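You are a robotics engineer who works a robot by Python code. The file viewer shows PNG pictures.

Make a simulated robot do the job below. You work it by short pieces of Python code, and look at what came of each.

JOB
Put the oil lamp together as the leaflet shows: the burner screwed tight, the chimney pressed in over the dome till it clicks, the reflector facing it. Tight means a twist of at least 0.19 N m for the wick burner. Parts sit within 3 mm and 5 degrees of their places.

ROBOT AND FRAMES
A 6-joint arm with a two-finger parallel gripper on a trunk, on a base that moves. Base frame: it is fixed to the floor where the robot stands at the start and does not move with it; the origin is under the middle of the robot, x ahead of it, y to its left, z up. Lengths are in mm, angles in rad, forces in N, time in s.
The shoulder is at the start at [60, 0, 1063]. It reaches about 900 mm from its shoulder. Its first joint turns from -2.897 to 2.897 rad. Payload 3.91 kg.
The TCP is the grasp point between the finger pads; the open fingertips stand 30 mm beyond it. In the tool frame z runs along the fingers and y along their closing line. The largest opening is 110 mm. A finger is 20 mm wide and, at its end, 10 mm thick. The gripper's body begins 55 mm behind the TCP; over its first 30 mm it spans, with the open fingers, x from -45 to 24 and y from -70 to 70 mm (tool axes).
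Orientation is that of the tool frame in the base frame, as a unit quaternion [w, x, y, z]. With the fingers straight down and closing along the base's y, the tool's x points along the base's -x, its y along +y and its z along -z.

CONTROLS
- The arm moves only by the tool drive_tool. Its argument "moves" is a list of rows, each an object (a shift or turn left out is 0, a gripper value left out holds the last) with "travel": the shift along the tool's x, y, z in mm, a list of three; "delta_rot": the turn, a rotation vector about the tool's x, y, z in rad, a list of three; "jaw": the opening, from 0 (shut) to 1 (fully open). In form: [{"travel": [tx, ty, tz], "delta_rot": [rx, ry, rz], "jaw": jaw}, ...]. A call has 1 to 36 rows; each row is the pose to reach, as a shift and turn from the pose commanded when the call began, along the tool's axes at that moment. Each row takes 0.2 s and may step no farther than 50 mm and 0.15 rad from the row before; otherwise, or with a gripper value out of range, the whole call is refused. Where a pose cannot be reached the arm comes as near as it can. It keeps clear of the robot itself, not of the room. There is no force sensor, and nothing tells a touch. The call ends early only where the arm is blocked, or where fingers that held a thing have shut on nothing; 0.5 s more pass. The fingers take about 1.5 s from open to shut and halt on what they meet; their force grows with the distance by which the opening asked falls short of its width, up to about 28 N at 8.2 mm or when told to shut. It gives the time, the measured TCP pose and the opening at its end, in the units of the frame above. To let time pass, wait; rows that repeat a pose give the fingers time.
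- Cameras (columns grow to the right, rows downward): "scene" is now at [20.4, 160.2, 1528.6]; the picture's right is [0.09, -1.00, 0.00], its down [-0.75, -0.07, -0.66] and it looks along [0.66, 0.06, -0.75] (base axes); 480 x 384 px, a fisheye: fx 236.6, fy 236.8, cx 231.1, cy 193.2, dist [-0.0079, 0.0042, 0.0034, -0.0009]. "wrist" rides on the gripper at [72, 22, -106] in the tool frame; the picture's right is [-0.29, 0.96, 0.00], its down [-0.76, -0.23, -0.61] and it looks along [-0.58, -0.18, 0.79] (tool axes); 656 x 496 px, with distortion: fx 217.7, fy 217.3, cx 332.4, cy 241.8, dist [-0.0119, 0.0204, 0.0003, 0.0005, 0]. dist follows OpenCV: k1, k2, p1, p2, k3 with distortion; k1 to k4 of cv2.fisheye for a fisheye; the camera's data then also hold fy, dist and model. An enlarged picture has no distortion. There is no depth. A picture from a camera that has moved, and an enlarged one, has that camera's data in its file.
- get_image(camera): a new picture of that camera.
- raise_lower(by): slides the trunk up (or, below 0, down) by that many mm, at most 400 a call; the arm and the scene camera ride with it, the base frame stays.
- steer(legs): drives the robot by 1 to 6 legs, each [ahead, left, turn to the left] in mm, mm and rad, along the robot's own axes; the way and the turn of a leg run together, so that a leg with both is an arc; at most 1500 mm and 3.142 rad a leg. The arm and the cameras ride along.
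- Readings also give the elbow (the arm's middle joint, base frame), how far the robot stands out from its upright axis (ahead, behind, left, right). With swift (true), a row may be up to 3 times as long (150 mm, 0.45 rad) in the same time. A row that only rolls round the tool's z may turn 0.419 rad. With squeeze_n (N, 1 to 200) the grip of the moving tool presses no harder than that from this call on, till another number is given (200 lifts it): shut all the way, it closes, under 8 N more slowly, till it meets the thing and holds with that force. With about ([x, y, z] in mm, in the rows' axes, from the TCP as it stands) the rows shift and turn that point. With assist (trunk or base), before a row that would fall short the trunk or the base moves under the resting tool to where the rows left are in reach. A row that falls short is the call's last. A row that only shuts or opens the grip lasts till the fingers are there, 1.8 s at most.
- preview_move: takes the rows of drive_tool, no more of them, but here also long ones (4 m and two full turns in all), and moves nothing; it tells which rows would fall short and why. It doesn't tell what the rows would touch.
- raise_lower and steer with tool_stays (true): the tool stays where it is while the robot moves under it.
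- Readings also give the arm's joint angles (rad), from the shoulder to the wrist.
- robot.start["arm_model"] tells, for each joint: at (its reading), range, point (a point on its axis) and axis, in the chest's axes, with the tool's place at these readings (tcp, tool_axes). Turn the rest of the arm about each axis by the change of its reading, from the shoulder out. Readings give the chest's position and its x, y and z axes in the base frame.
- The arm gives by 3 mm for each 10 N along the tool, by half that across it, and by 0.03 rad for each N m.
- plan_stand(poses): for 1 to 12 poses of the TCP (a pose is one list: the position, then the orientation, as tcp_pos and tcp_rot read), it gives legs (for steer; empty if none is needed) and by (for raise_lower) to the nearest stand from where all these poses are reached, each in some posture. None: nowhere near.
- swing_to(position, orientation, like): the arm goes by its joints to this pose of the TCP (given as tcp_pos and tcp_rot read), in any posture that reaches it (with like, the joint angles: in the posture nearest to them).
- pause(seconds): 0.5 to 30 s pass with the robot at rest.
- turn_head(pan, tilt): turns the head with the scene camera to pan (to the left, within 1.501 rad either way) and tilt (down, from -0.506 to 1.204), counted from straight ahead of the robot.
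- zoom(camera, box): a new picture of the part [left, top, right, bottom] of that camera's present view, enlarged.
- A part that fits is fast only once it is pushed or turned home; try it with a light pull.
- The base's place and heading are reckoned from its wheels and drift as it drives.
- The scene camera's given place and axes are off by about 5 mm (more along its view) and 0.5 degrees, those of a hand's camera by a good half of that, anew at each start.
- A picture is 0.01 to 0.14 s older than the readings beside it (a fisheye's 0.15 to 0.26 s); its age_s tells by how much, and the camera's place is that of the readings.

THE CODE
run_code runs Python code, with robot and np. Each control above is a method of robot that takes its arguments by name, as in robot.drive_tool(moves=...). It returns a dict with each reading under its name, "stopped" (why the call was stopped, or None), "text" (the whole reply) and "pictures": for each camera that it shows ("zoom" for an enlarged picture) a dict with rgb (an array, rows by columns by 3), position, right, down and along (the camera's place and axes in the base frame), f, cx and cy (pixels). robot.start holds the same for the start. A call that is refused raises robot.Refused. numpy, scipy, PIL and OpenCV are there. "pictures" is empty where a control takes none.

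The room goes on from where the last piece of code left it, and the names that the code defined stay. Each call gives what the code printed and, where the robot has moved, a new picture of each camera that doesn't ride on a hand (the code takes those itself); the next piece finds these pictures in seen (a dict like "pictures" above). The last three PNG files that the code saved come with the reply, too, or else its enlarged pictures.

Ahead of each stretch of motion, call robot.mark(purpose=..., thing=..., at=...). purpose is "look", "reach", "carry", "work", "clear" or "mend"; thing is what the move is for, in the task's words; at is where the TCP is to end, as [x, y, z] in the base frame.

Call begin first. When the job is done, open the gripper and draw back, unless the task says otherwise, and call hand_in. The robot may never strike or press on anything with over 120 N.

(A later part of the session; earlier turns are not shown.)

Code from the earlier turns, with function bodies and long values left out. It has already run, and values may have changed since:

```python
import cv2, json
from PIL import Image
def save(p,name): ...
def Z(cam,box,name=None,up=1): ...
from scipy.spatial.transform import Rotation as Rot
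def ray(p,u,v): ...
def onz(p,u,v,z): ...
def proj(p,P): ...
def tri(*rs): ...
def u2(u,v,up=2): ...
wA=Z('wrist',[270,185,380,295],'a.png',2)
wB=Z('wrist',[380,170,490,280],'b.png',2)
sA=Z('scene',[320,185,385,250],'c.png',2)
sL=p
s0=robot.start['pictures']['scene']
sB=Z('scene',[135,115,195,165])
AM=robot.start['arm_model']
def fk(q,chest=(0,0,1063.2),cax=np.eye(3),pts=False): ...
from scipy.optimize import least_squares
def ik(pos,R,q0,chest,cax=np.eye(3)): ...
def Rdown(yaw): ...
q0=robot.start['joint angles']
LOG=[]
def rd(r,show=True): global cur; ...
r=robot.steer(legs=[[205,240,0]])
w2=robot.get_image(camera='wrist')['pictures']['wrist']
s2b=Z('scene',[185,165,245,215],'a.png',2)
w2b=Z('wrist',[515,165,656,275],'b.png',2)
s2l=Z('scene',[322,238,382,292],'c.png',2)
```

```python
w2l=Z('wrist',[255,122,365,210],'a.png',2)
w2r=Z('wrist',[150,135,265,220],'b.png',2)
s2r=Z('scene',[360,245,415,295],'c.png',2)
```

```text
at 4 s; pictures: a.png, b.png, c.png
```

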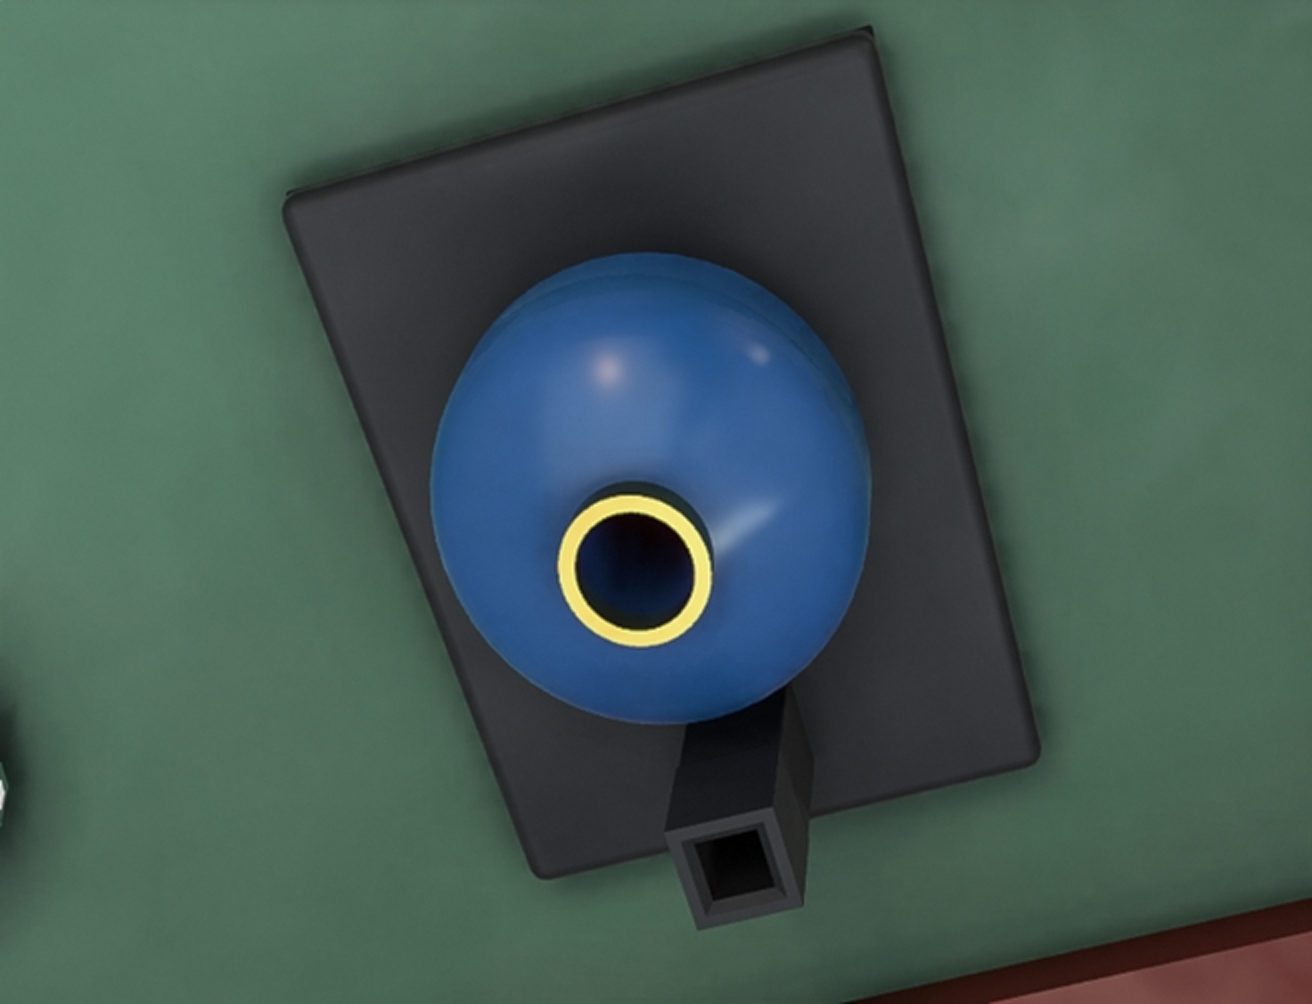

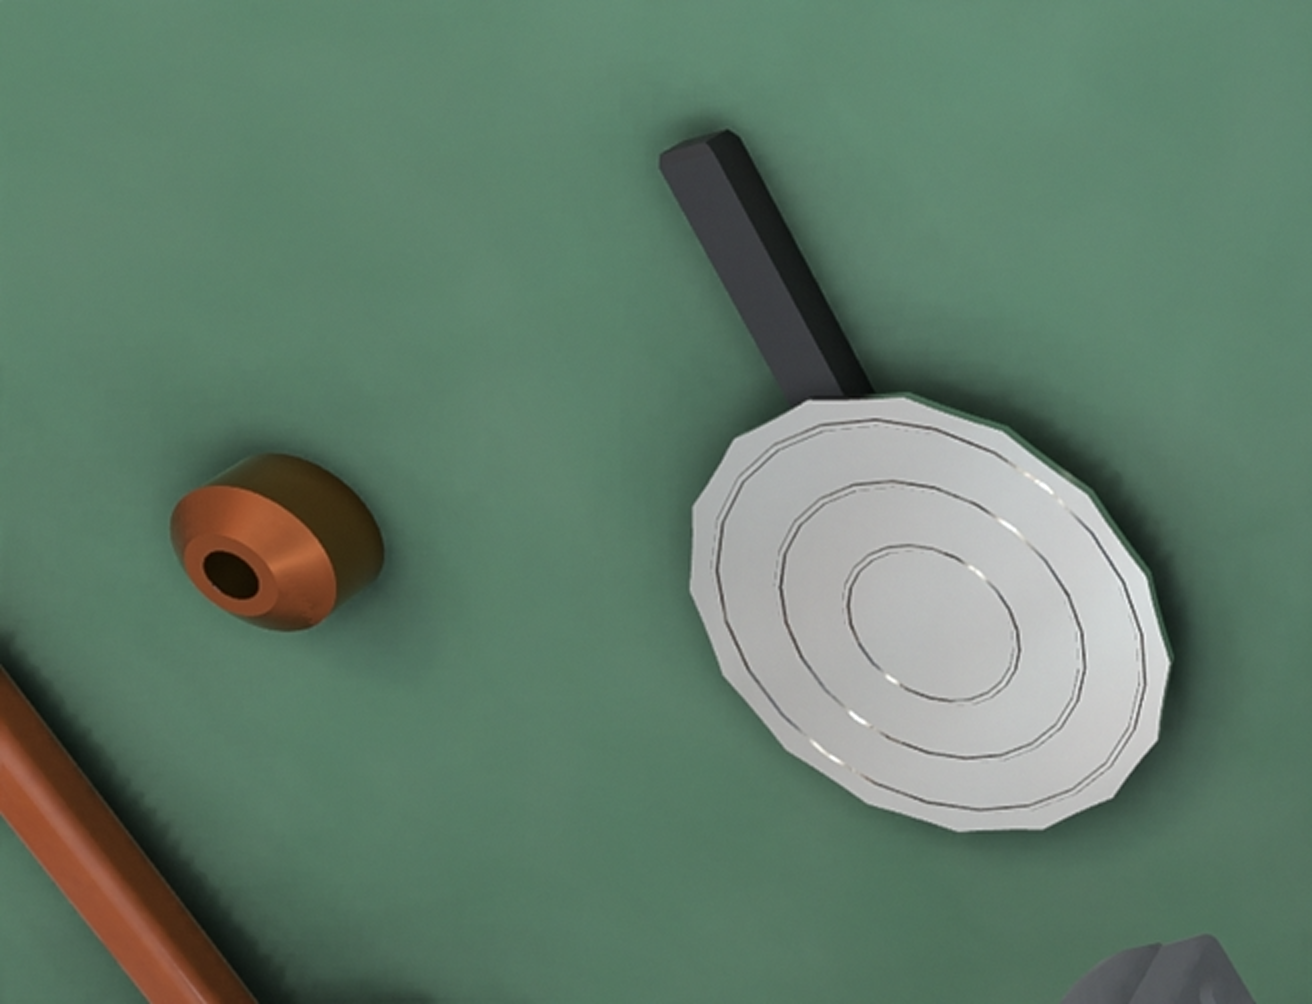

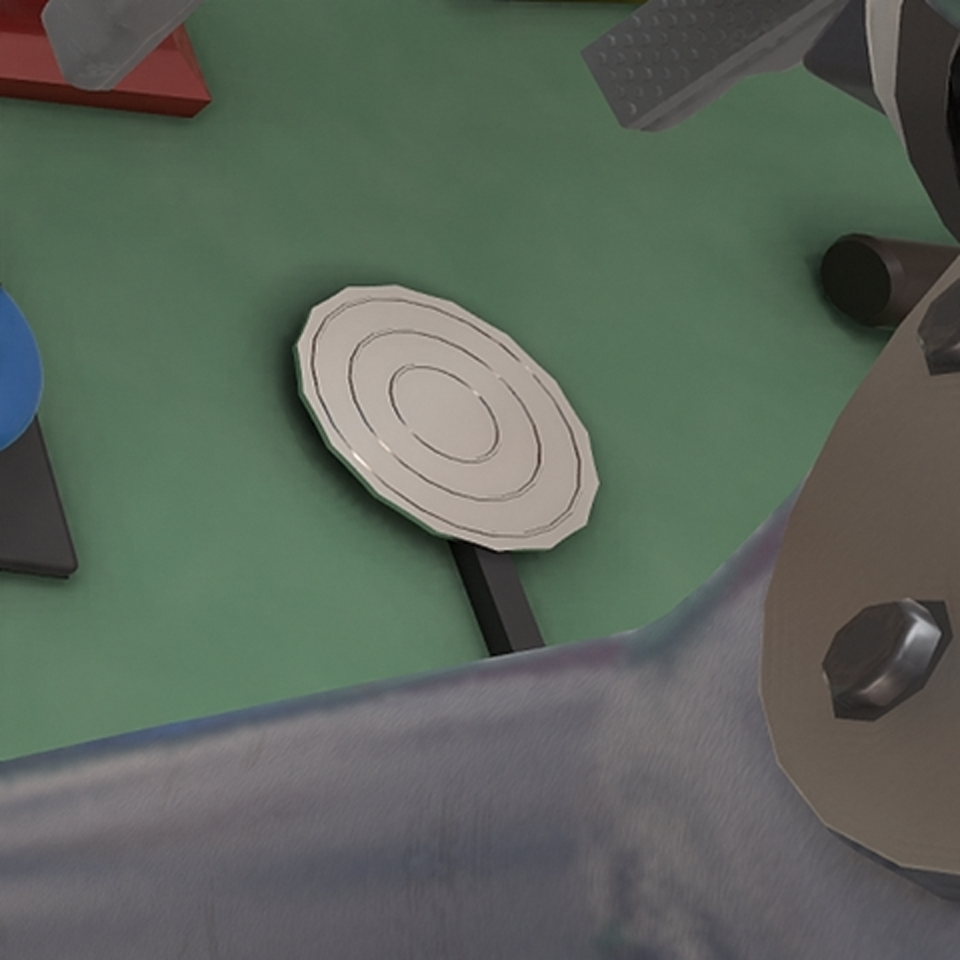

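```python
OBS=[] # (name, pic, cam, viewid, stand, u, v)
def ob(p,cam,view,stand,up=2,**pts):
    for n,uv in pts.items(): OBS.append((n,p,cam,view,stand,*u2(*uv,up)))
ob(wA,'w','w0',0,refl=(867,587),stem=(796,285),dome=(365,570))
ob(sA,'s','s0',0,refl=(276,425),stem=(322,676))
ob(wB,'w','w0',0,pfr=(389,353))
ob(sL,'s','s0',0,pfr=(698,833),pfl=(200,779),neck=(504,396),sock=(489,206))
ob(sB,'s','s0',0,cup=(602.5,451),wick=(597,424),leafTL=(150,549),holdR=(782,611))
ob(s2b,'s','s2',1,cup=(456.5,312.5),wick=(454,287),leafTL=(222,763),chim=(331,594),holdR=(628,463),holdL=(314,527),holdF=(509,614))
ob(w2b,'w','w2',1,cup=(549,742),wick=(574,763),chim=(1157,351.5),holdL=(523,508),holdF=(315,477))
ob(s2l,'s','s2',1,neck=(461,424),sock=(408.5,242),pfl=(202,689),pfr=(593,741))
ob(w2l,'w','w2',1,neck=(635,570.5),sock=(735,869),pfl=(872,26),pfr=(286,192))
ob(w2r,'w','w2',1,refl=(932,623),stem=(684,152),dome=(231,574))
ob(s2r,'s','s2',1,refl=(444,413))
def corr(p,e,ev=None,st=None):
    C=np.array([p['right'],p['down'],p['along']]).T
    U,_,Vt=np.linalg.svd(C);C=U@Vt
    pos=np.array(p['position'])+C@e[:3];C=C@Rot.from_rotvec(e[3:6]).as_matrix()
    if ev is not None: pos=pos+ev[:3];C=Rot.from_rotvec(ev[3:]).as_matrix()@C
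    if st is not None:
        Rz=Rot.from_euler('z',st[2]).as_matrix();pos=Rz@pos+[st[0],st[1],0];C=Rz@C
    q=dict(p);q.update(position=pos,right=C[:,0],down=C[:,1],along=C[:,2]);return q
def BA(verbose=True,ref=1):
    global E,PT,EV,ST
    names=sorted({o[0] for o in OBS if len({k[3] for k in OBS if k[0]==o[0]})>1});obs=[o for o in OBS if o[0] in names]
    views=sorted({o[3] for o in obs});stands=sorted({o[4] for o in obs}-{ref})
    X0=np.array([tri(*[ray(o[1],o[5],o[6]) for o in obs if o[0]==n])[0] for n in names])
    loc=[]
    for o in obs:
        p=o[1];C=np.array([p['right'],p['down'],p['along']]).T;U,_,Vt=np.linalg.svd(C);C2=U@Vt
        d=np.linalg.solve(C,ray(p,o[5],o[6])[1]);loc.append((np.array(p['position'],float),C2,d/np.linalg.norm(d)))
    P0=np.array([l[0] for l in loc]);C0=np.array([l[1] for l in loc]);D0=np.array([l[2] for l in loc])
    ci=np.array([0 if o[2]=='s' else 1 for o in obs]);vi=np.array([views.index(o[3]) for o in obs]);ni=np.array([names.index(o[0]) for o in obs]);si=np.array([stands.index(o[4])+1 if o[4]!=ref else 0 for o in obs])
    nv,ns=len(views),len(stands)
    def un(x): return x[:12].reshape(2,6),x[12:12+6*nv].reshape(-1,6),np.vstack([np.zeros(3),x[12+6*nv:12+6*nv+3*ns].reshape(-1,3)]),x[12+6*nv+3*ns:].reshape(-1,3)
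    sE=np.array([[4,4,6,.007,.007,.007],[2.5,2.5,3.5,.004,.004,.004]]);sV=np.array([.4,.4,.4,.0015,.0015,.0015]);sS=np.array([5,5,.008])
    def f(x,full=False):
        e,ev,st,X=un(x);e_=e*sE;ev_=ev*sV;st_=st*sS;X=X+X0
        pos=P0+np.einsum('nij,nj->ni',C0,e_[ci,:3])+ev_[vi,:3]
        d=Rot.from_rotvec(ev_[vi,3:]).apply(np.einsum('nij,nj->ni',C0,Rot.from_rotvec(e_[ci,3:]).apply(D0)))
        Rz=Rot.from_rotvec(np.outer(st_[si,2],[0,0,1]));pos=Rz.apply(pos)+np.c_[st_[si,:2],np.zeros(len(si))];d=Rz.apply(d)
        v=X[ni]-pos;L=np.linalg.norm(v,axis=1,keepdims=True);r=v/L-d
        if full: return np.linalg.norm(r,axis=1)*L[:,0]
        return np.r_[(r/0.0007).ravel(),e.ravel(),ev.ravel(),st[1:].ravel()]
    s=least_squares(f,np.zeros(12+6*nv+3*ns+3*len(names)),loss='soft_l1',f_scale=2.5)
    e,ev,st,X=un(s.x);E={'s':e[0]*sE[0],'w':e[1]*sE[1]};PT=dict(zip(names,X+X0));EV=dict(zip(views,ev*sV));ST=st*sS
    sd=np.sqrt(np.diag(np.linalg.pinv(s.jac.T@s.jac)));sdX=un(sd)[3];sde=un(sd)[0]*sE
    if verbose:
        for i,k in enumerate('sw'): print(k,E[k][:3],np.degrees(E[k][3:]),'sd',sde[i][:3],np.degrees(sde[i][3:]))
        print('stand',ST[1:]*[1,1,57.3]);res=f(s.x,True)
        for i,n in enumerate(names): print(n,PT[n],'sd',sdX[i],'res',res[ni==i])
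BA()
```

```text
s [-1.3   1.81  3.3 ] [-0.62 -0.16  0.19] sd [3.33 3.04 3.85] [0.22 0.22 0.2 ]
w [-0.42  0.81 -0.97] [-0.08 -0.07 -0.02] sd [2.32 2.31 3.22] [0.21 0.19 0.19]
stand [[ 3.9  -0.79  0.05]]
chim [767.71 544.52 942.  ] sd [4.75 4.43 5.72] res [0.09 0.06]
cup [935.85 542.02 866.05] sd [6.17 4.78 6.67] res [0.38 0.11 0.13]
dome [ 514.48 -360.34  808.9 ] sd [4.   6.23 6.84] res [0.02 0.03]
holdF [889.65 524.66 787.85] sd [5.9  4.69 7.32] res [0.06 0.03]
holdL [918.76 587.25 788.34] sd [6.23 5.19 7.5 ] res [0.8  0.52]
holdR [950.32 495.86 789.64] sd [6.92 4.61 7.82] res [0.01 0.01]
leafTL [ 639.78  536.43 1045.46] sd [3.95 4.02 4.94] res [0.25 0.16]
neck [565.57 -23.21 862.67] sd [3.61 3.42 5.89] res [0.17 0.34 0.1 ]
pfl [505.95  38.88 782.01] sd [3.49 3.26 6.43] res [0.4  0.32 0.1 ]
pfr [500.57 -79.32 783.13] sd [3.52 3.83 6.34] res [0.27 0.34 0.15 0.16]
refl [ 569.48 -233.37  796.66] sd [4.02 4.99 6.63] res [0.1  0.48 0.27 0.47]
sock [627.84 -25.91 859.88] sd [3.98 3.51 6.05] res [0.24 0.29 0.07]
stem [ 471.16 -226.73  793.44] sd [3.62 4.87 6.56] res [0.2  0.61 0.39]
wick [937.18 542.37 874.79] sd [6.17 4.78 6.59] res [0.59 0.27 0.45]
at 4 s; pictures: none, as the robot has not moved
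```

```python
def q2R(q): return Rot.from_quat([q[1],q[2],q[3],q[0]]).as_matrix()
def R2q(R): x,y,z,w=Rot.from_matrix(R).as_quat();return [w,x,y,z]
def meas(): return np.array(cur['tcp_pos'],float),q2R(cur['tcp_rot'])
def sync():
    global CP,CR
    CP,CR=meas()
def mkrows(poses,jaws=None):
    rows=[]
    for i,(P,R) in enumerate(poses):
        row={'travel':[float(v) for v in CR.T@(np.array(P)-CP)],'delta_rot':[float(v) for v in Rot.from_matrix(CR.T@R).as_rotvec()]}
        if jaws is not None and jaws[i] is not None: row['jaw']=float(np.clip(jaws[i]/110,0,1))
        rows.append(row)
    return rows
def run(poses,jaws=None,show=True,**kw):
    global CP,CR
    r=robot.drive_tool(moves=mkrows(poses,jaws),**kw);rd(r,show)
    if r['stopped']: print('STOP',r['text']);sync()
    else: CP,CR=np.array(poses[-1][0],float),poses[-1][1]
    P,R=meas()
    if show: print('  meas-cmd',P-CP,np.degrees(Rot.from_matrix(R@CR.T).as_rotvec()))
    return r
def path(wps,v=42,w=.13,blend=40,nmin=2,start=None):
    """smooth rows through waypoints (P,R); corners are rounded"""
    W=[start or (CP,CR)]+[(np.array(P,float),R) for P,R in wps]
    Ps=[W[0][0]];Q=[Rot.from_matrix(W[0][1]).as_quat()]
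    for (a,Ra),(b,Rb) in zip(W[:-1],W[1:]):
        rv=Rot.from_matrix(Ra.T@Rb).as_rotvec();n=int(max(np.linalg.norm(b-a),np.linalg.norm(rv)*v/w,1))+1
        for t in np.linspace(0,1,n+1)[1:]:
            Ps.append(a+(b-a)*t);q=Rot.from_matrix(Ra@Rot.from_rotvec(rv*t).as_matrix()).as_quat();Q.append(q if q@Q[-1]>0 else -q)
    X=np.c_[np.array(Ps),np.array(Q)];k=int(min(blend,len(X)-2))
    if len(wps)>1 and k>1:
        Xp=np.vstack([2*X[0]-X[k:0:-1],X,2*X[-1]-X[-2:-k-2:-1]]);ker=np.ones(2*k+1)/(2*k+1)
        X=np.stack([np.convolve(Xp[:,j],ker,'valid') for j in range(7)],1)
    Rs=Rot.from_quat(X[:,3:]);ds=np.maximum(np.linalg.norm(np.diff(X[:,:3],axis=0),axis=1)/v,(Rs[:-1].inv()*Rs[1:]).magnitude()/w)
    s=np.r_[0,np.cumsum(ds+1e-9)];n=max(nmin,1)
    while True:
        pr=np.minimum(1,np.minimum(np.arange(1,n+1),np.arange(n,0,-1))/2.5)
        if pr.sum()>=s[-1]: break
        n+=1
    u=np.cumsum(pr)/pr.sum()*s[-1]
    Y=np.stack([np.interp(u,s,X[:,j]) for j in range(7)],1)
    return [(y[:3],Rot.from_quat(y[3:]).as_matrix()) for y in Y]
def go(wps,jaw=None,v=42,w=.13,blend=40,nmin=2,**kw):
    ps=path(wps,v,w,blend,nmin)
    for i in range(0,len(ps),36):
        c=ps[i:i+36];r=run(c,[jaw]*len(c),**kw)
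        if r['stopped']: break
    return r
def pic(cam):
    p=robot.get_image(camera=cam)['pictures'][cam];p['rd']=dict(cur);return p
def ZP(cam,P,half,name=None,up=2):
    p=pic(cam);u,v=proj(corr(p,E[cam[0]]),P)[0];H,Wd=p['rgb'].shape[:2];hv=half*(0.765 if cam=='wrist' else 1)
    u=np.clip(u,half,Wd-half);v=np.clip(v,hv,H-hv)
    z=Z(cam,[int(round(t)) for t in (u-half,v-hv,u+half,v+hv)],name,up);z['rd']=dict(cur);return z
robot.mark(purpose='reach',thing='wick burner',at=[936,542,960])
rd(robot.steer(legs=[[25,220,0]]));sync()
w3=pic('wrist')
go([((800,470,1180),Rdown(0)),((925,538,1080),Rdown(0)),((936,542,975),Rdown(0))],jaw=80,blend=60)
w4=pic('wrist');save(w4,'a.png')
w4b=ZP('wrist',PT['cup'],60,'b.png')
s4b=ZP('scene',PT['cup'],32,'c.png')
```

```text
{'stopped': None, 't': 5.5, 'tcp_pos': [522.7, 269.8, 1197.9], 'tcp_rot': [0.0, -0.002, 1.0, 0.0], 'grip_width': 109.9, 'joint angles': [0.688, 0.019, 0.0, 1.775, 0.0, 1.347, -0.688], 'chest position': [232.3, 456.2, 1143.1], 'robot x, y, heading': [231.6, 461.6, 0.004]}
{'stopped': None, 't': 9.8, 'tcp_pos': [937.0, 539.6, 975.9], 'tcp_rot': [0.0, -0.002, 1.0, -0.001], 'grip_width': 79.8, 'joint angles': [-0.122, 1.218, 0.0, 0.609, 0.0, 1.314, 0.122], 'chest position': [234.0, 458.0, 1141.9], 'robot x, y, heading': [231.6, 461.6, 0.004]}
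  meas-cmd [ 1.  -2.4  0.9] [-0.11  0.    0.23]
at 10 s; pictures: scene, a.png, b.png, c.png
```

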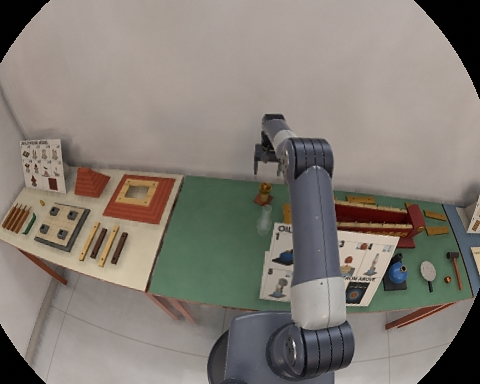

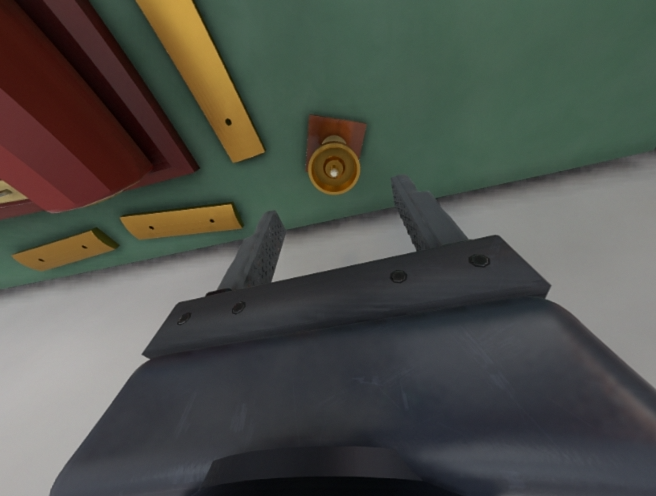

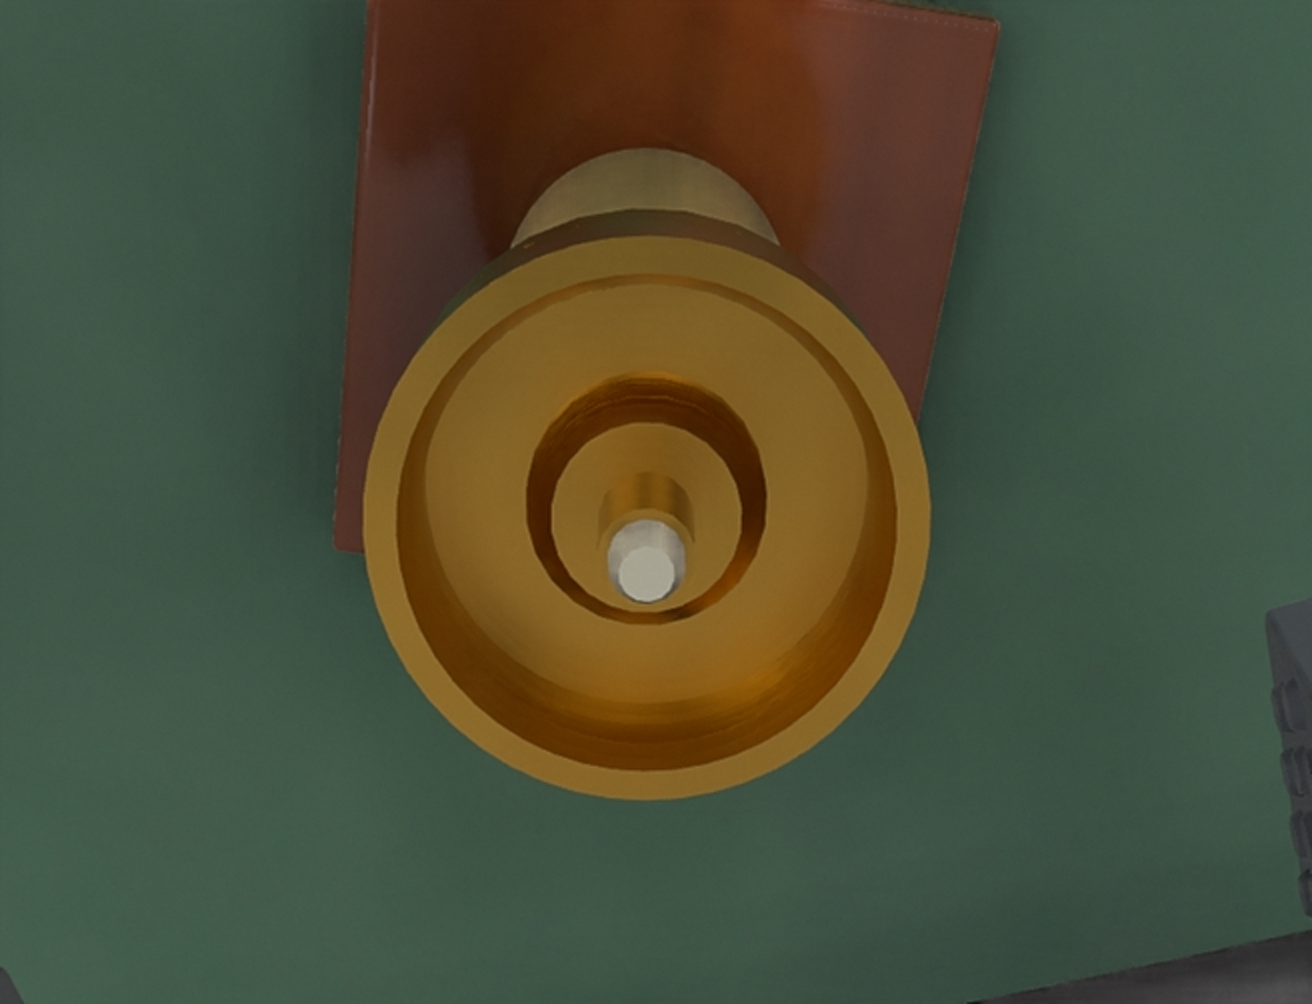

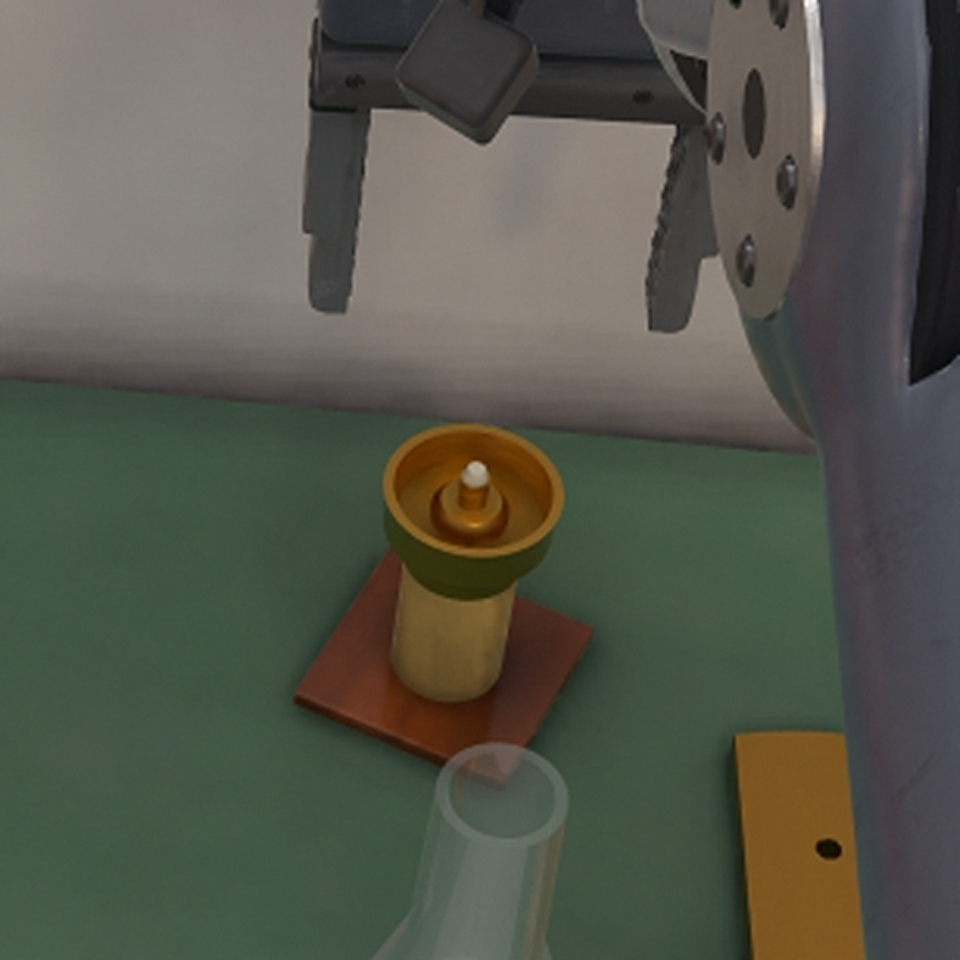

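```python
ob(w4b,'w','w4',2,cup=(647,518),wick=(647,573),holdL=(1000,23),holdR=(334,550))
ob(s4b,'s','s4',2,cup=(474,490.5),wick=(476,467),holdL=(294,695),holdR=(595,628),chim=(502,793),hole=(828,849))
ob(s2b,'s','s2',1,hole=(819,677))
w4c=Z('wrist',[200,90,320,180],'c.png',2)
def overlay(p,polys,name,up=2,col=(255,0,0),closed=False):
    im=cv2.resize(p['rgb'],None,fx=up,fy=up,interpolation=cv2.INTER_CUBIC)
    for P in polys:
        uv=(proj(p,P)+.5)*up-.5
        if len(uv)==1: cv2.drawMarker(im,tuple(int(round(t)) for t in uv[0]),col,cv2.MARKER_CROSS,12,1)
        else: cv2.polylines(im,[np.round(uv*16).astype(np.int32)],closed,col,1,cv2.LINE_AA,4)
    Image.fromarray(im).save(name)
def fingers(P,R,w):
    return [np.array([[-10,s*w/2,-20],[-10,s*w/2,30],[10,s*w/2,30],[10,s*w/2,-20]])@R.T+P for s in(-1,1)]
w4f=Z('wrist',[230,140,450,300])
overlay(w4f,fingers(*meas(),cur['grip_width']),'a.png')
overlay(corr(s4b,E['s']),fingers(*meas(),cur['grip_width']),'b.png')
BA(ref=2)
```

```text
s [-3.04  2.18  2.14] [-0.44 -0.15  0.2 ] sd [2.92 2.89 3.26] [0.18 0.17 0.18]
w [-0.94  1.15 -0.35] [-0.16 -0.06  0.02] sd [2.28 2.31 3.05] [0.19 0.14 0.16]
stand [[ 0.21 -4.25 -0.09]
 [-2.54 -2.82 -0.07]]
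chim [768.81 542.19 941.04] sd [2.8  2.44 3.47] res [0.41 0.09 0.28]
cup [938.19 540.18 864.63] sd [2.85 2.5  3.76] res [0.58 0.63 0.46 0.11 0.52]
dome [ 513.68 -367.72  805.05] sd [4.47 4.63 4.59] res [0.01 0.02]
holdF [892.15 522.44 786.  ] sd [3.2  2.75 4.11] res [0.17 0.1 ]
holdL [922.62 586.31 785.13] sd [2.89 2.53 3.91] res [0.85 0.67 0.02 0.6 ]
holdR [957.1  493.67 784.89] sd [2.98 2.68 3.92] res [0.84 0.87 0.08 0.15]
hole [871.1  429.16 792.82] sd [4.35 2.7  5.63] res [0.04 0.04]
leafTL [ 640.02  534.61 1044.86] sd [3.37 2.64 3.82] res [0.17 0.11]
neck [565.35 -27.9  860.09] sd [3.67 3.34 3.99] res [0.19 0.39 0.12]
pfl [505.66  34.68 778.83] sd [3.6  3.32 3.95] res [0.35 0.4  0.11]
pfr [500.02 -84.2  779.91] sd [3.82 3.56 3.98] res [0.24 0.38 0.23 0.14]
refl [ 569.24 -239.64  793.24] sd [4.19 3.99 4.3 ] res [0.08 0.54 0.31 0.46]
sock [627.98 -30.72 857.45] sd [3.74 3.33 4.09] res [0.26 0.31 0.08]
stem [ 470.19 -232.69  789.82] sd [4.15 3.99 4.26] res [0.23 0.58 0.42]
wick [939.81 539.77 873.73] sd [2.85 2.49 3.75] res [0.53 0.36 0.74 0.06 0.4 ]
at 10 s; pictures: c.png, a.png, b.png
```

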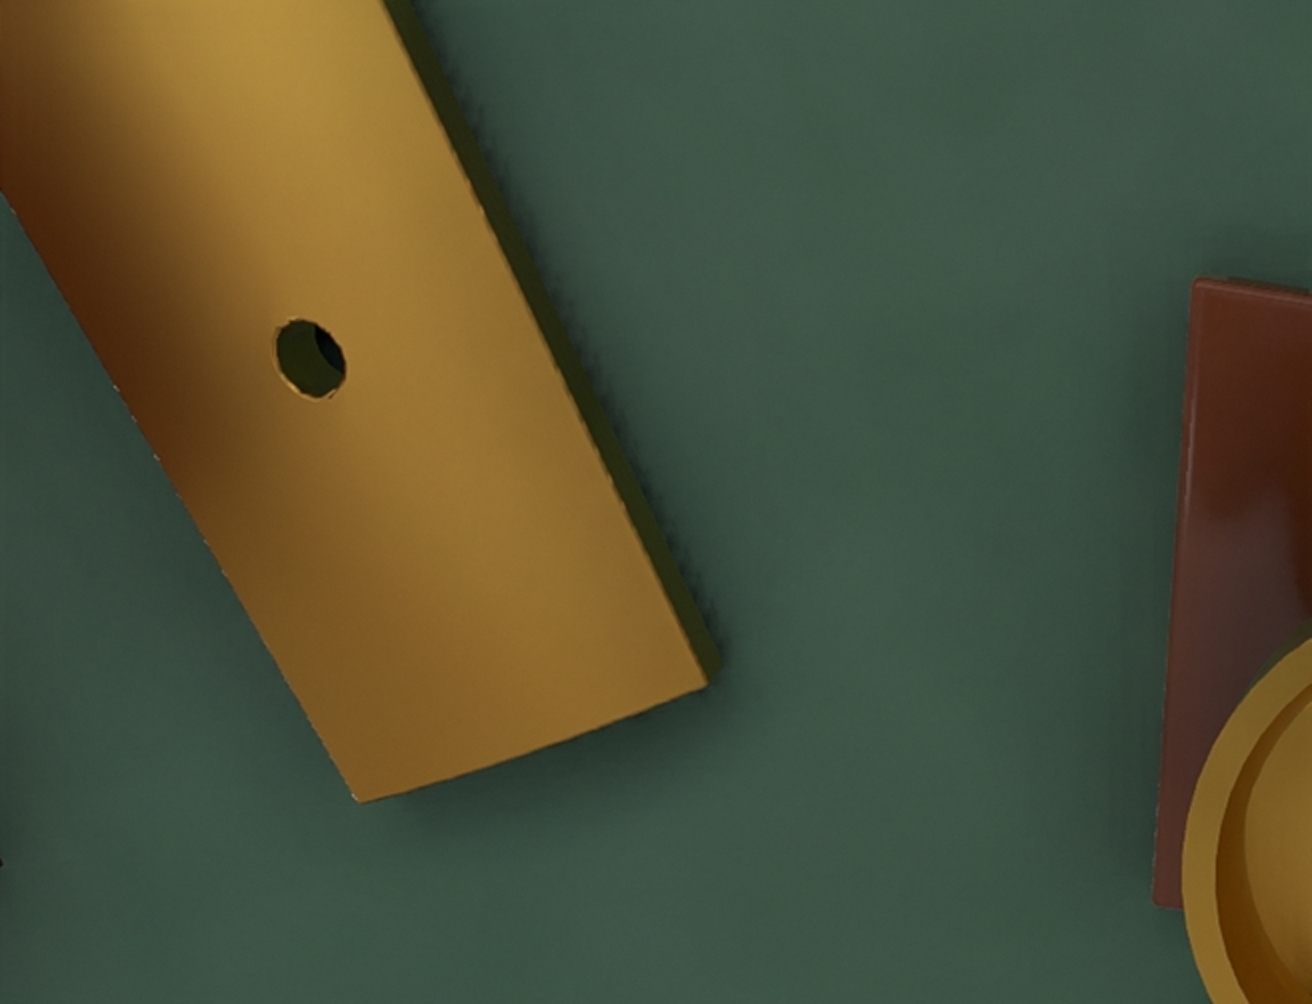

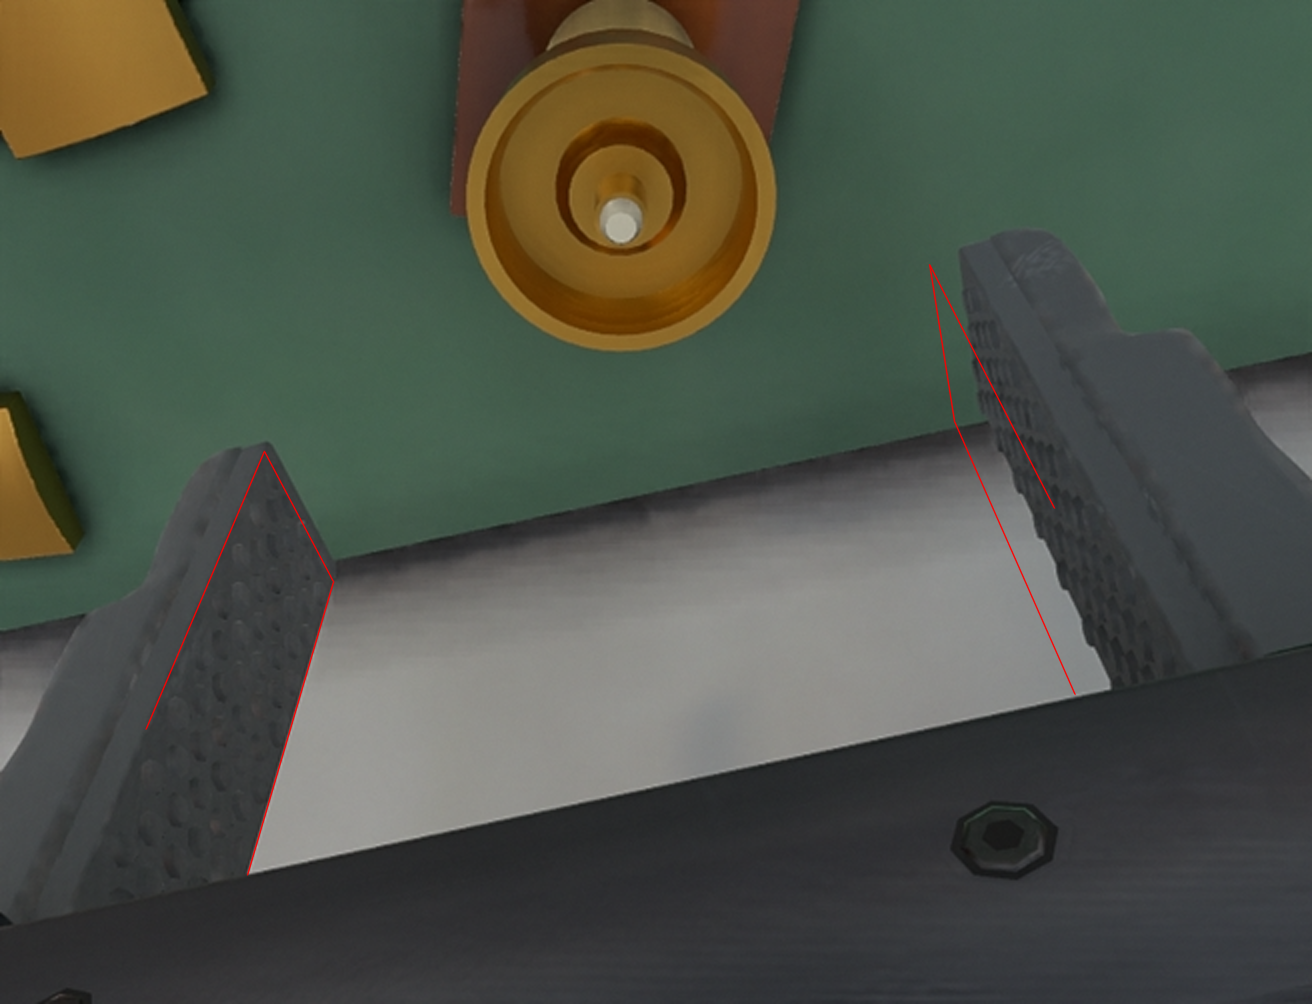

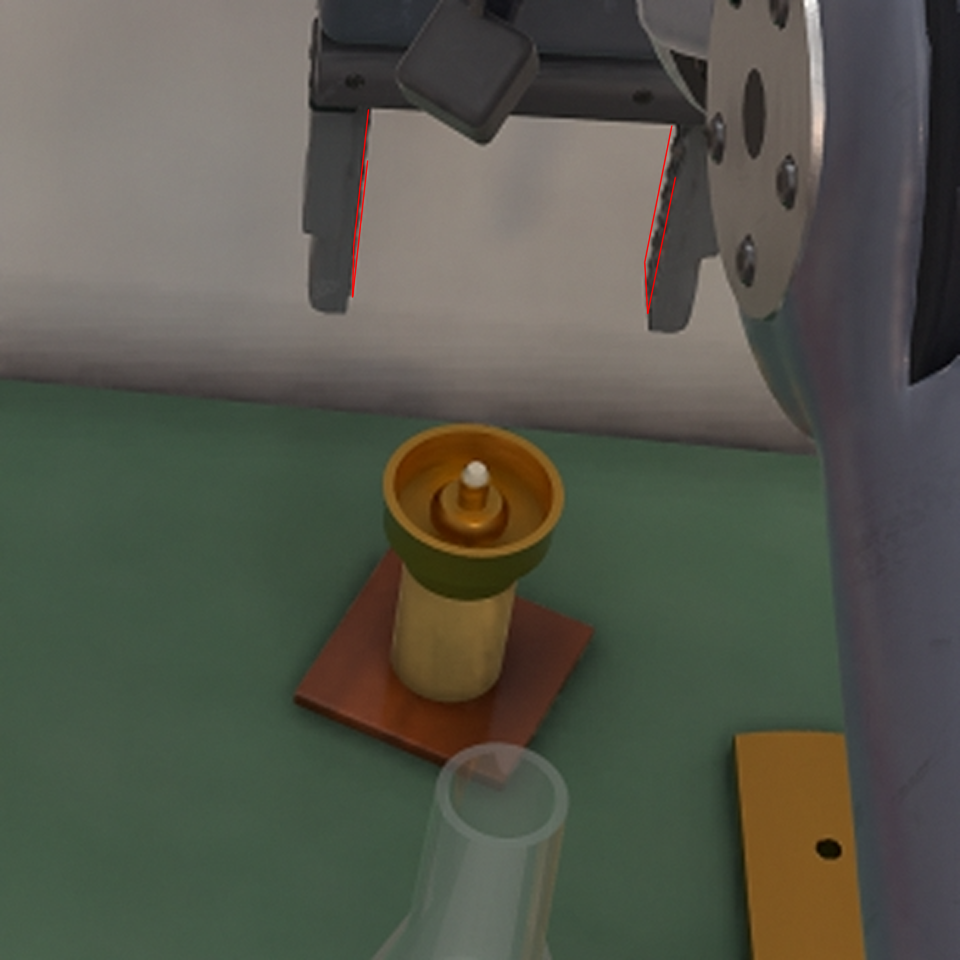

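```python
ob(w4c,'w','w4',2,hole=(310,358))
go([((937,542,925),Rdown(1.5))],jaw=76,w=.145)
w5=pic('wrist');save(w5,'a.png')
w5b=ZP('wrist',PT['cup']-[0,0,20],75,'b.png')
s5b=ZP('scene',PT['cup'],32,'c.png')
```

```text
{'stopped': None, 't': 12.5, 'tcp_pos': [937.4, 541.0, 925.7], 'tcp_rot': [-0.003, -0.681, 0.732, 0.0], 'grip_width': 76.1, 'joint angles': [-0.124, 1.297, 0.0, 0.609, -0.003, 1.241, -1.37], 'chest position': [234.1, 458.0, 1141.9], 'robot x, y, heading': [231.6, 461.6, 0.004]}
  meas-cmd [ 0.4 -1.   0.7] [-0.23  0.25 -0.08]
at 13 s; pictures: scene, a.png, b.png, c.png
```

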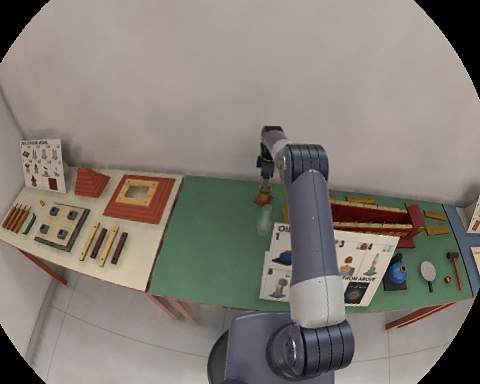

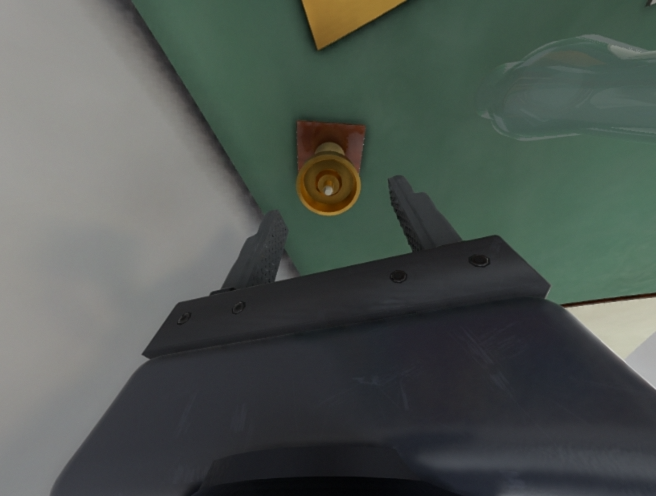

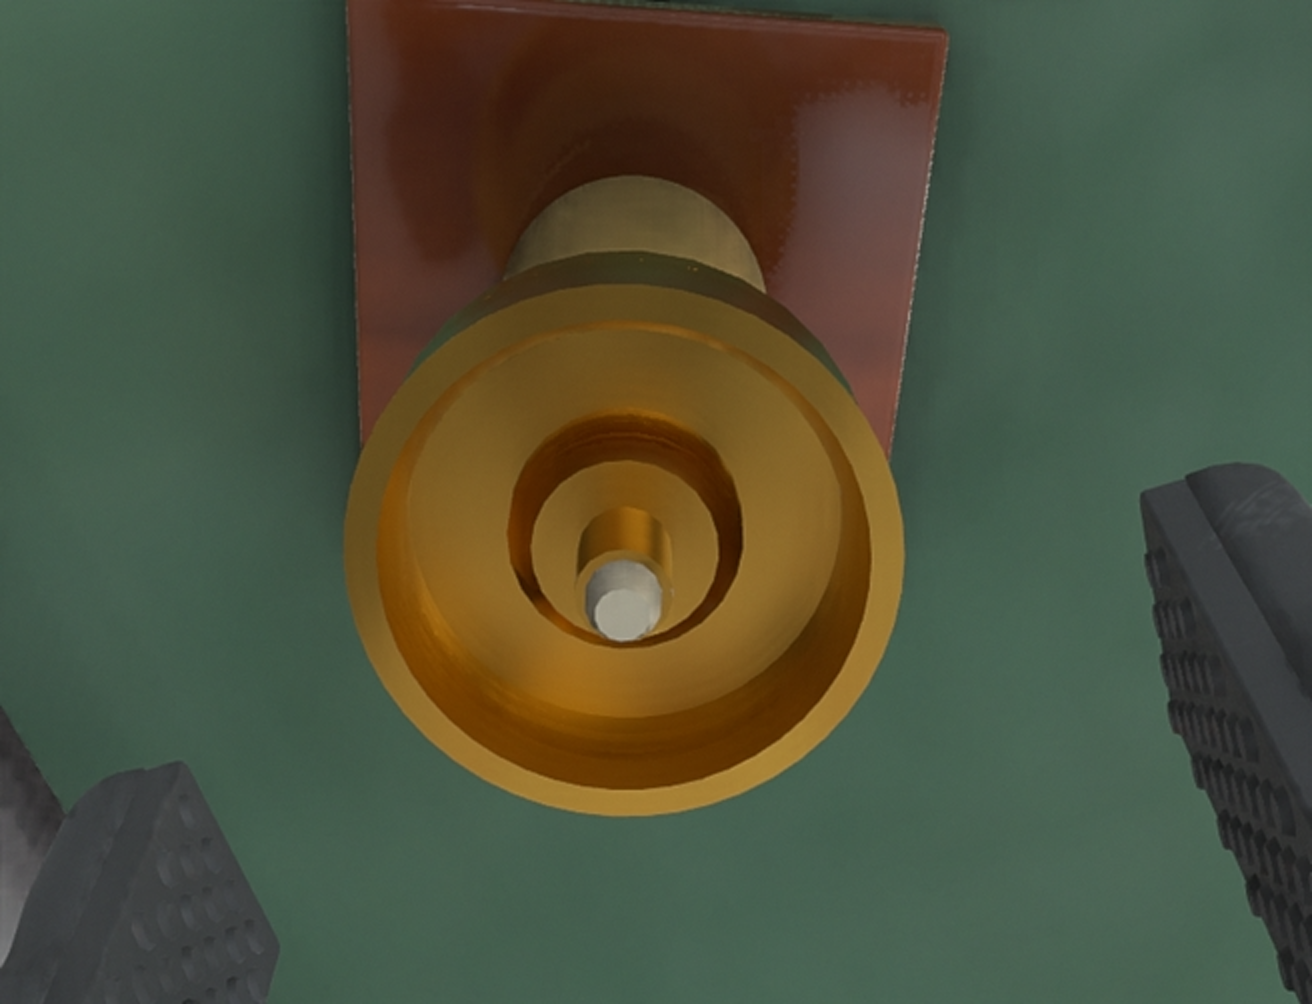

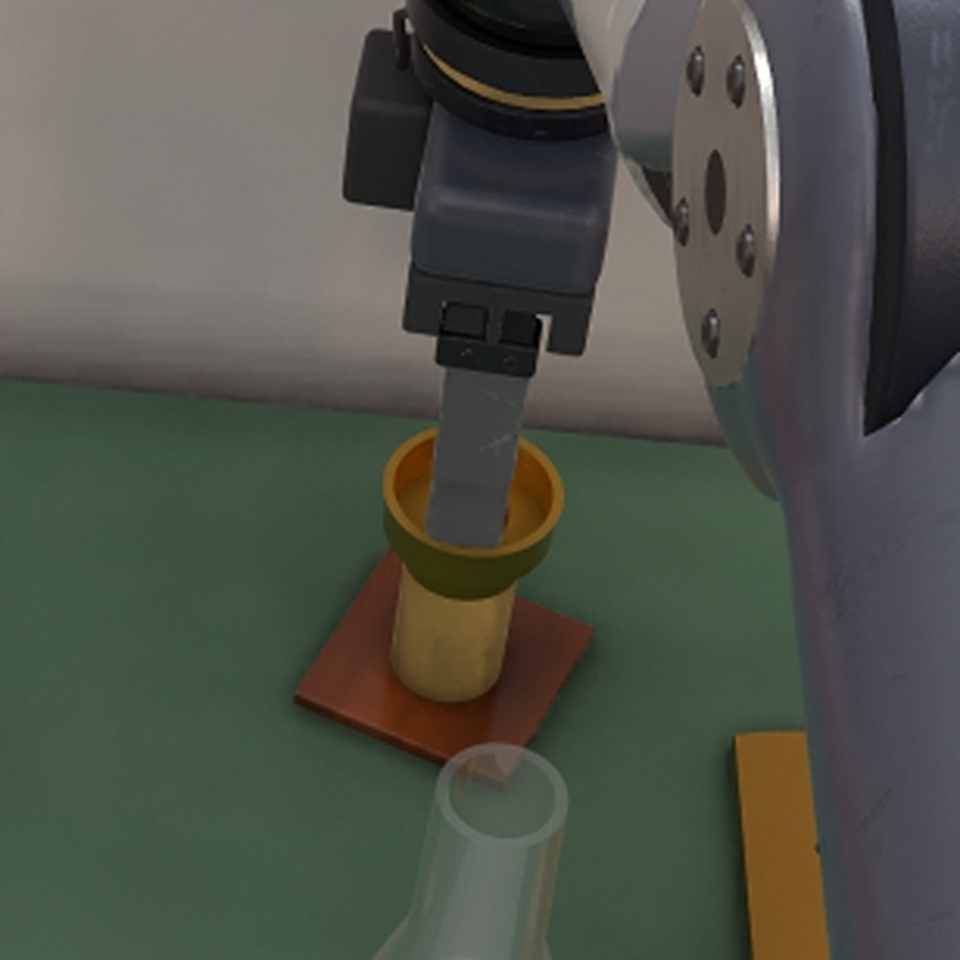

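```python
ob(w5b,'w','w5',2,cup=(624.5,549),wick=(622,615),holdF=(949,33))
ob(w4c,'w','w4',2,holdF=(1194,280))
w5c=Z('wrist',[456,0,656,170],'a.png',2)
BA(ref=2)
def circ(c,r,n=60,R=np.eye(3)):
    t=np.linspace(0,2*np.pi,n);return np.array(c)+(np.c_[np.cos(t),np.sin(t),0*t]*r)@R.T
from scipy.ndimage import map_coordinates,gaussian_filter
def edges(p,P,rng=5,sig=.8,thr=3):
    uv=proj(p,P);t=np.gradient(uv,axis=0);nr=np.c_[t[:,1],-t[:,0]];nr/=np.linalg.norm(nr,axis=1,keepdims=True)
    im=gaussian_filter(p['rgb'].astype(float),(sig,sig,0));s=np.arange(-rng,rng+.01,.2);out=[]
    for q,n in zip(uv,nr):
        xy=q+np.outer(s,n)
        if xy.min()<1 or xy[:,0].max()>im.shape[1]-2 or xy[:,1].max()>im.shape[0]-2: continue
        pr=np.stack([map_coordinates(im[...,c],[xy[:,1],xy[:,0]],order=3,prefilter=False) for c in range(3)],1)
        g=np.linalg.norm(np.gradient(pr,.2,axis=0),axis=1);i=g.argmax()
        if 0<i<len(s)-1 and g[i]>thr: out.append(xy[i])
    return np.array(out)
def fitc(p,c,r,fix='z',rngs=(8,4,2.5),thr=3,arc=None):
    c=np.array(c,float)
    for rng in rngs:
        P=circ(c,r,120)
        if arc is not None:
            t=np.radians(np.linspace(arc[0],arc[1],100));P=c+r*np.c_[np.cos(t),np.sin(t),0*t]
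        e=edges(p,P,rng,thr=thr);D=np.array([ray(p,*q)[1] for q in e]);o=np.array(p['position'])
        def f(x):
            z,rr=(c[2],x[2]) if fix=='z' else (x[2],r)
            X=o+D*((z-o[2])/D[:,2])[:,None];return np.hypot(X[:,0]-x[0],X[:,1]-x[1])-rr
        s=least_squares(f,[c[0],c[1],r if fix=='z' else c[2]],loss='cauchy',f_scale=.15)
        c[:2]=s.x[:2]
        if fix=='z': r=s.x[2]
        else: c[2]=s.x[2]
    return c,round(float(r),2),round(float(np.median(abs(s.fun))),3),len(e)
for p_,k in((w4b,'w'),(w5b,'w'),(s4b,'s')): print(fitc(corr(p_,E[k]),PT['cup'],26.3,rngs=(4,3,2)))
```

```text
s [-3.12  1.15  3.33] [-0.53 -0.13  0.18] sd [2.55 2.72 2.69] [0.16 0.16 0.17]
w [-0.38  1.99  1.08] [-0.04 -0.14 -0.01] sd [0.69 1.76 2.34] [0.14 0.13 0.15]
stand [[ 0.53 -4.88 -0.08]
 [-2.23 -3.49 -0.06]]
chim [770.36 541.86 938.93] sd [1.07 0.87 3.07] res [0.41 0.08 0.32]
cup [940.65 539.39 859.92] sd [0.57 0.6  3.14] res [1.2  1.42 1.79 0.43 1.24 0.32]
dome [ 514.33 -368.45  804.52] sd [3.33 3.54 4.42] res [0.03 0.04]
holdF [894.4  522.62 783.12] sd [0.68 0.63 3.28] res [0.54 0.52 0.13 0.19]
holdL [923.92 586.26 782.52] sd [0.72 0.69 3.34] res [0.96 0.74 0.08 0.45]
holdR [958.39 493.14 782.49] sd [0.83 0.74 3.36] res [0.76 0.81 0.09 0.16]
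hole [873.09 428.28 789.96] sd [0.88 0.86 3.15] res [0.22 0.41 0.06]
leafTL [ 641.79  534.37 1042.78] sd [2.46 1.6  3.51] res [0.17 0.11]
neck [566.33 -28.8  858.92] sd [2.45 1.96 3.76] res [0.17 0.35 0.11]
pfl [506.43  33.79 777.72] sd [2.25 1.93 3.72] res [0.39 0.39 0.11]
pfr [500.82 -85.19 778.86] sd [2.53 2.19 3.78] res [0.29 0.37 0.23 0.19]
refl [ 569.98 -240.58  792.3 ] sd [2.99 2.72 4.11] res [0.12 0.57 0.29 0.48]
sock [628.98 -31.63 856.17] sd [2.55 1.9  3.85] res [0.24 0.28 0.07]
stem [ 470.89 -233.58  789.2 ] sd [2.95 2.75 4.1 ] res [0.22 0.6  0.41]
wick [941.   539.78 872.6 ] sd [0.55 0.58 3.09] res [0.75 0.44 1.72 0.21 0.78 0.19]
(array([939.96, 539.78, 859.92]), 26.14, 0.098, 58)
(array([940.64, 538.87, 859.92]), 26.24, 0.118, 47)
(array([940.43, 538.74, 859.92]), 26.39, 0.002, 120)
at 13 s; pictures: a.png
```

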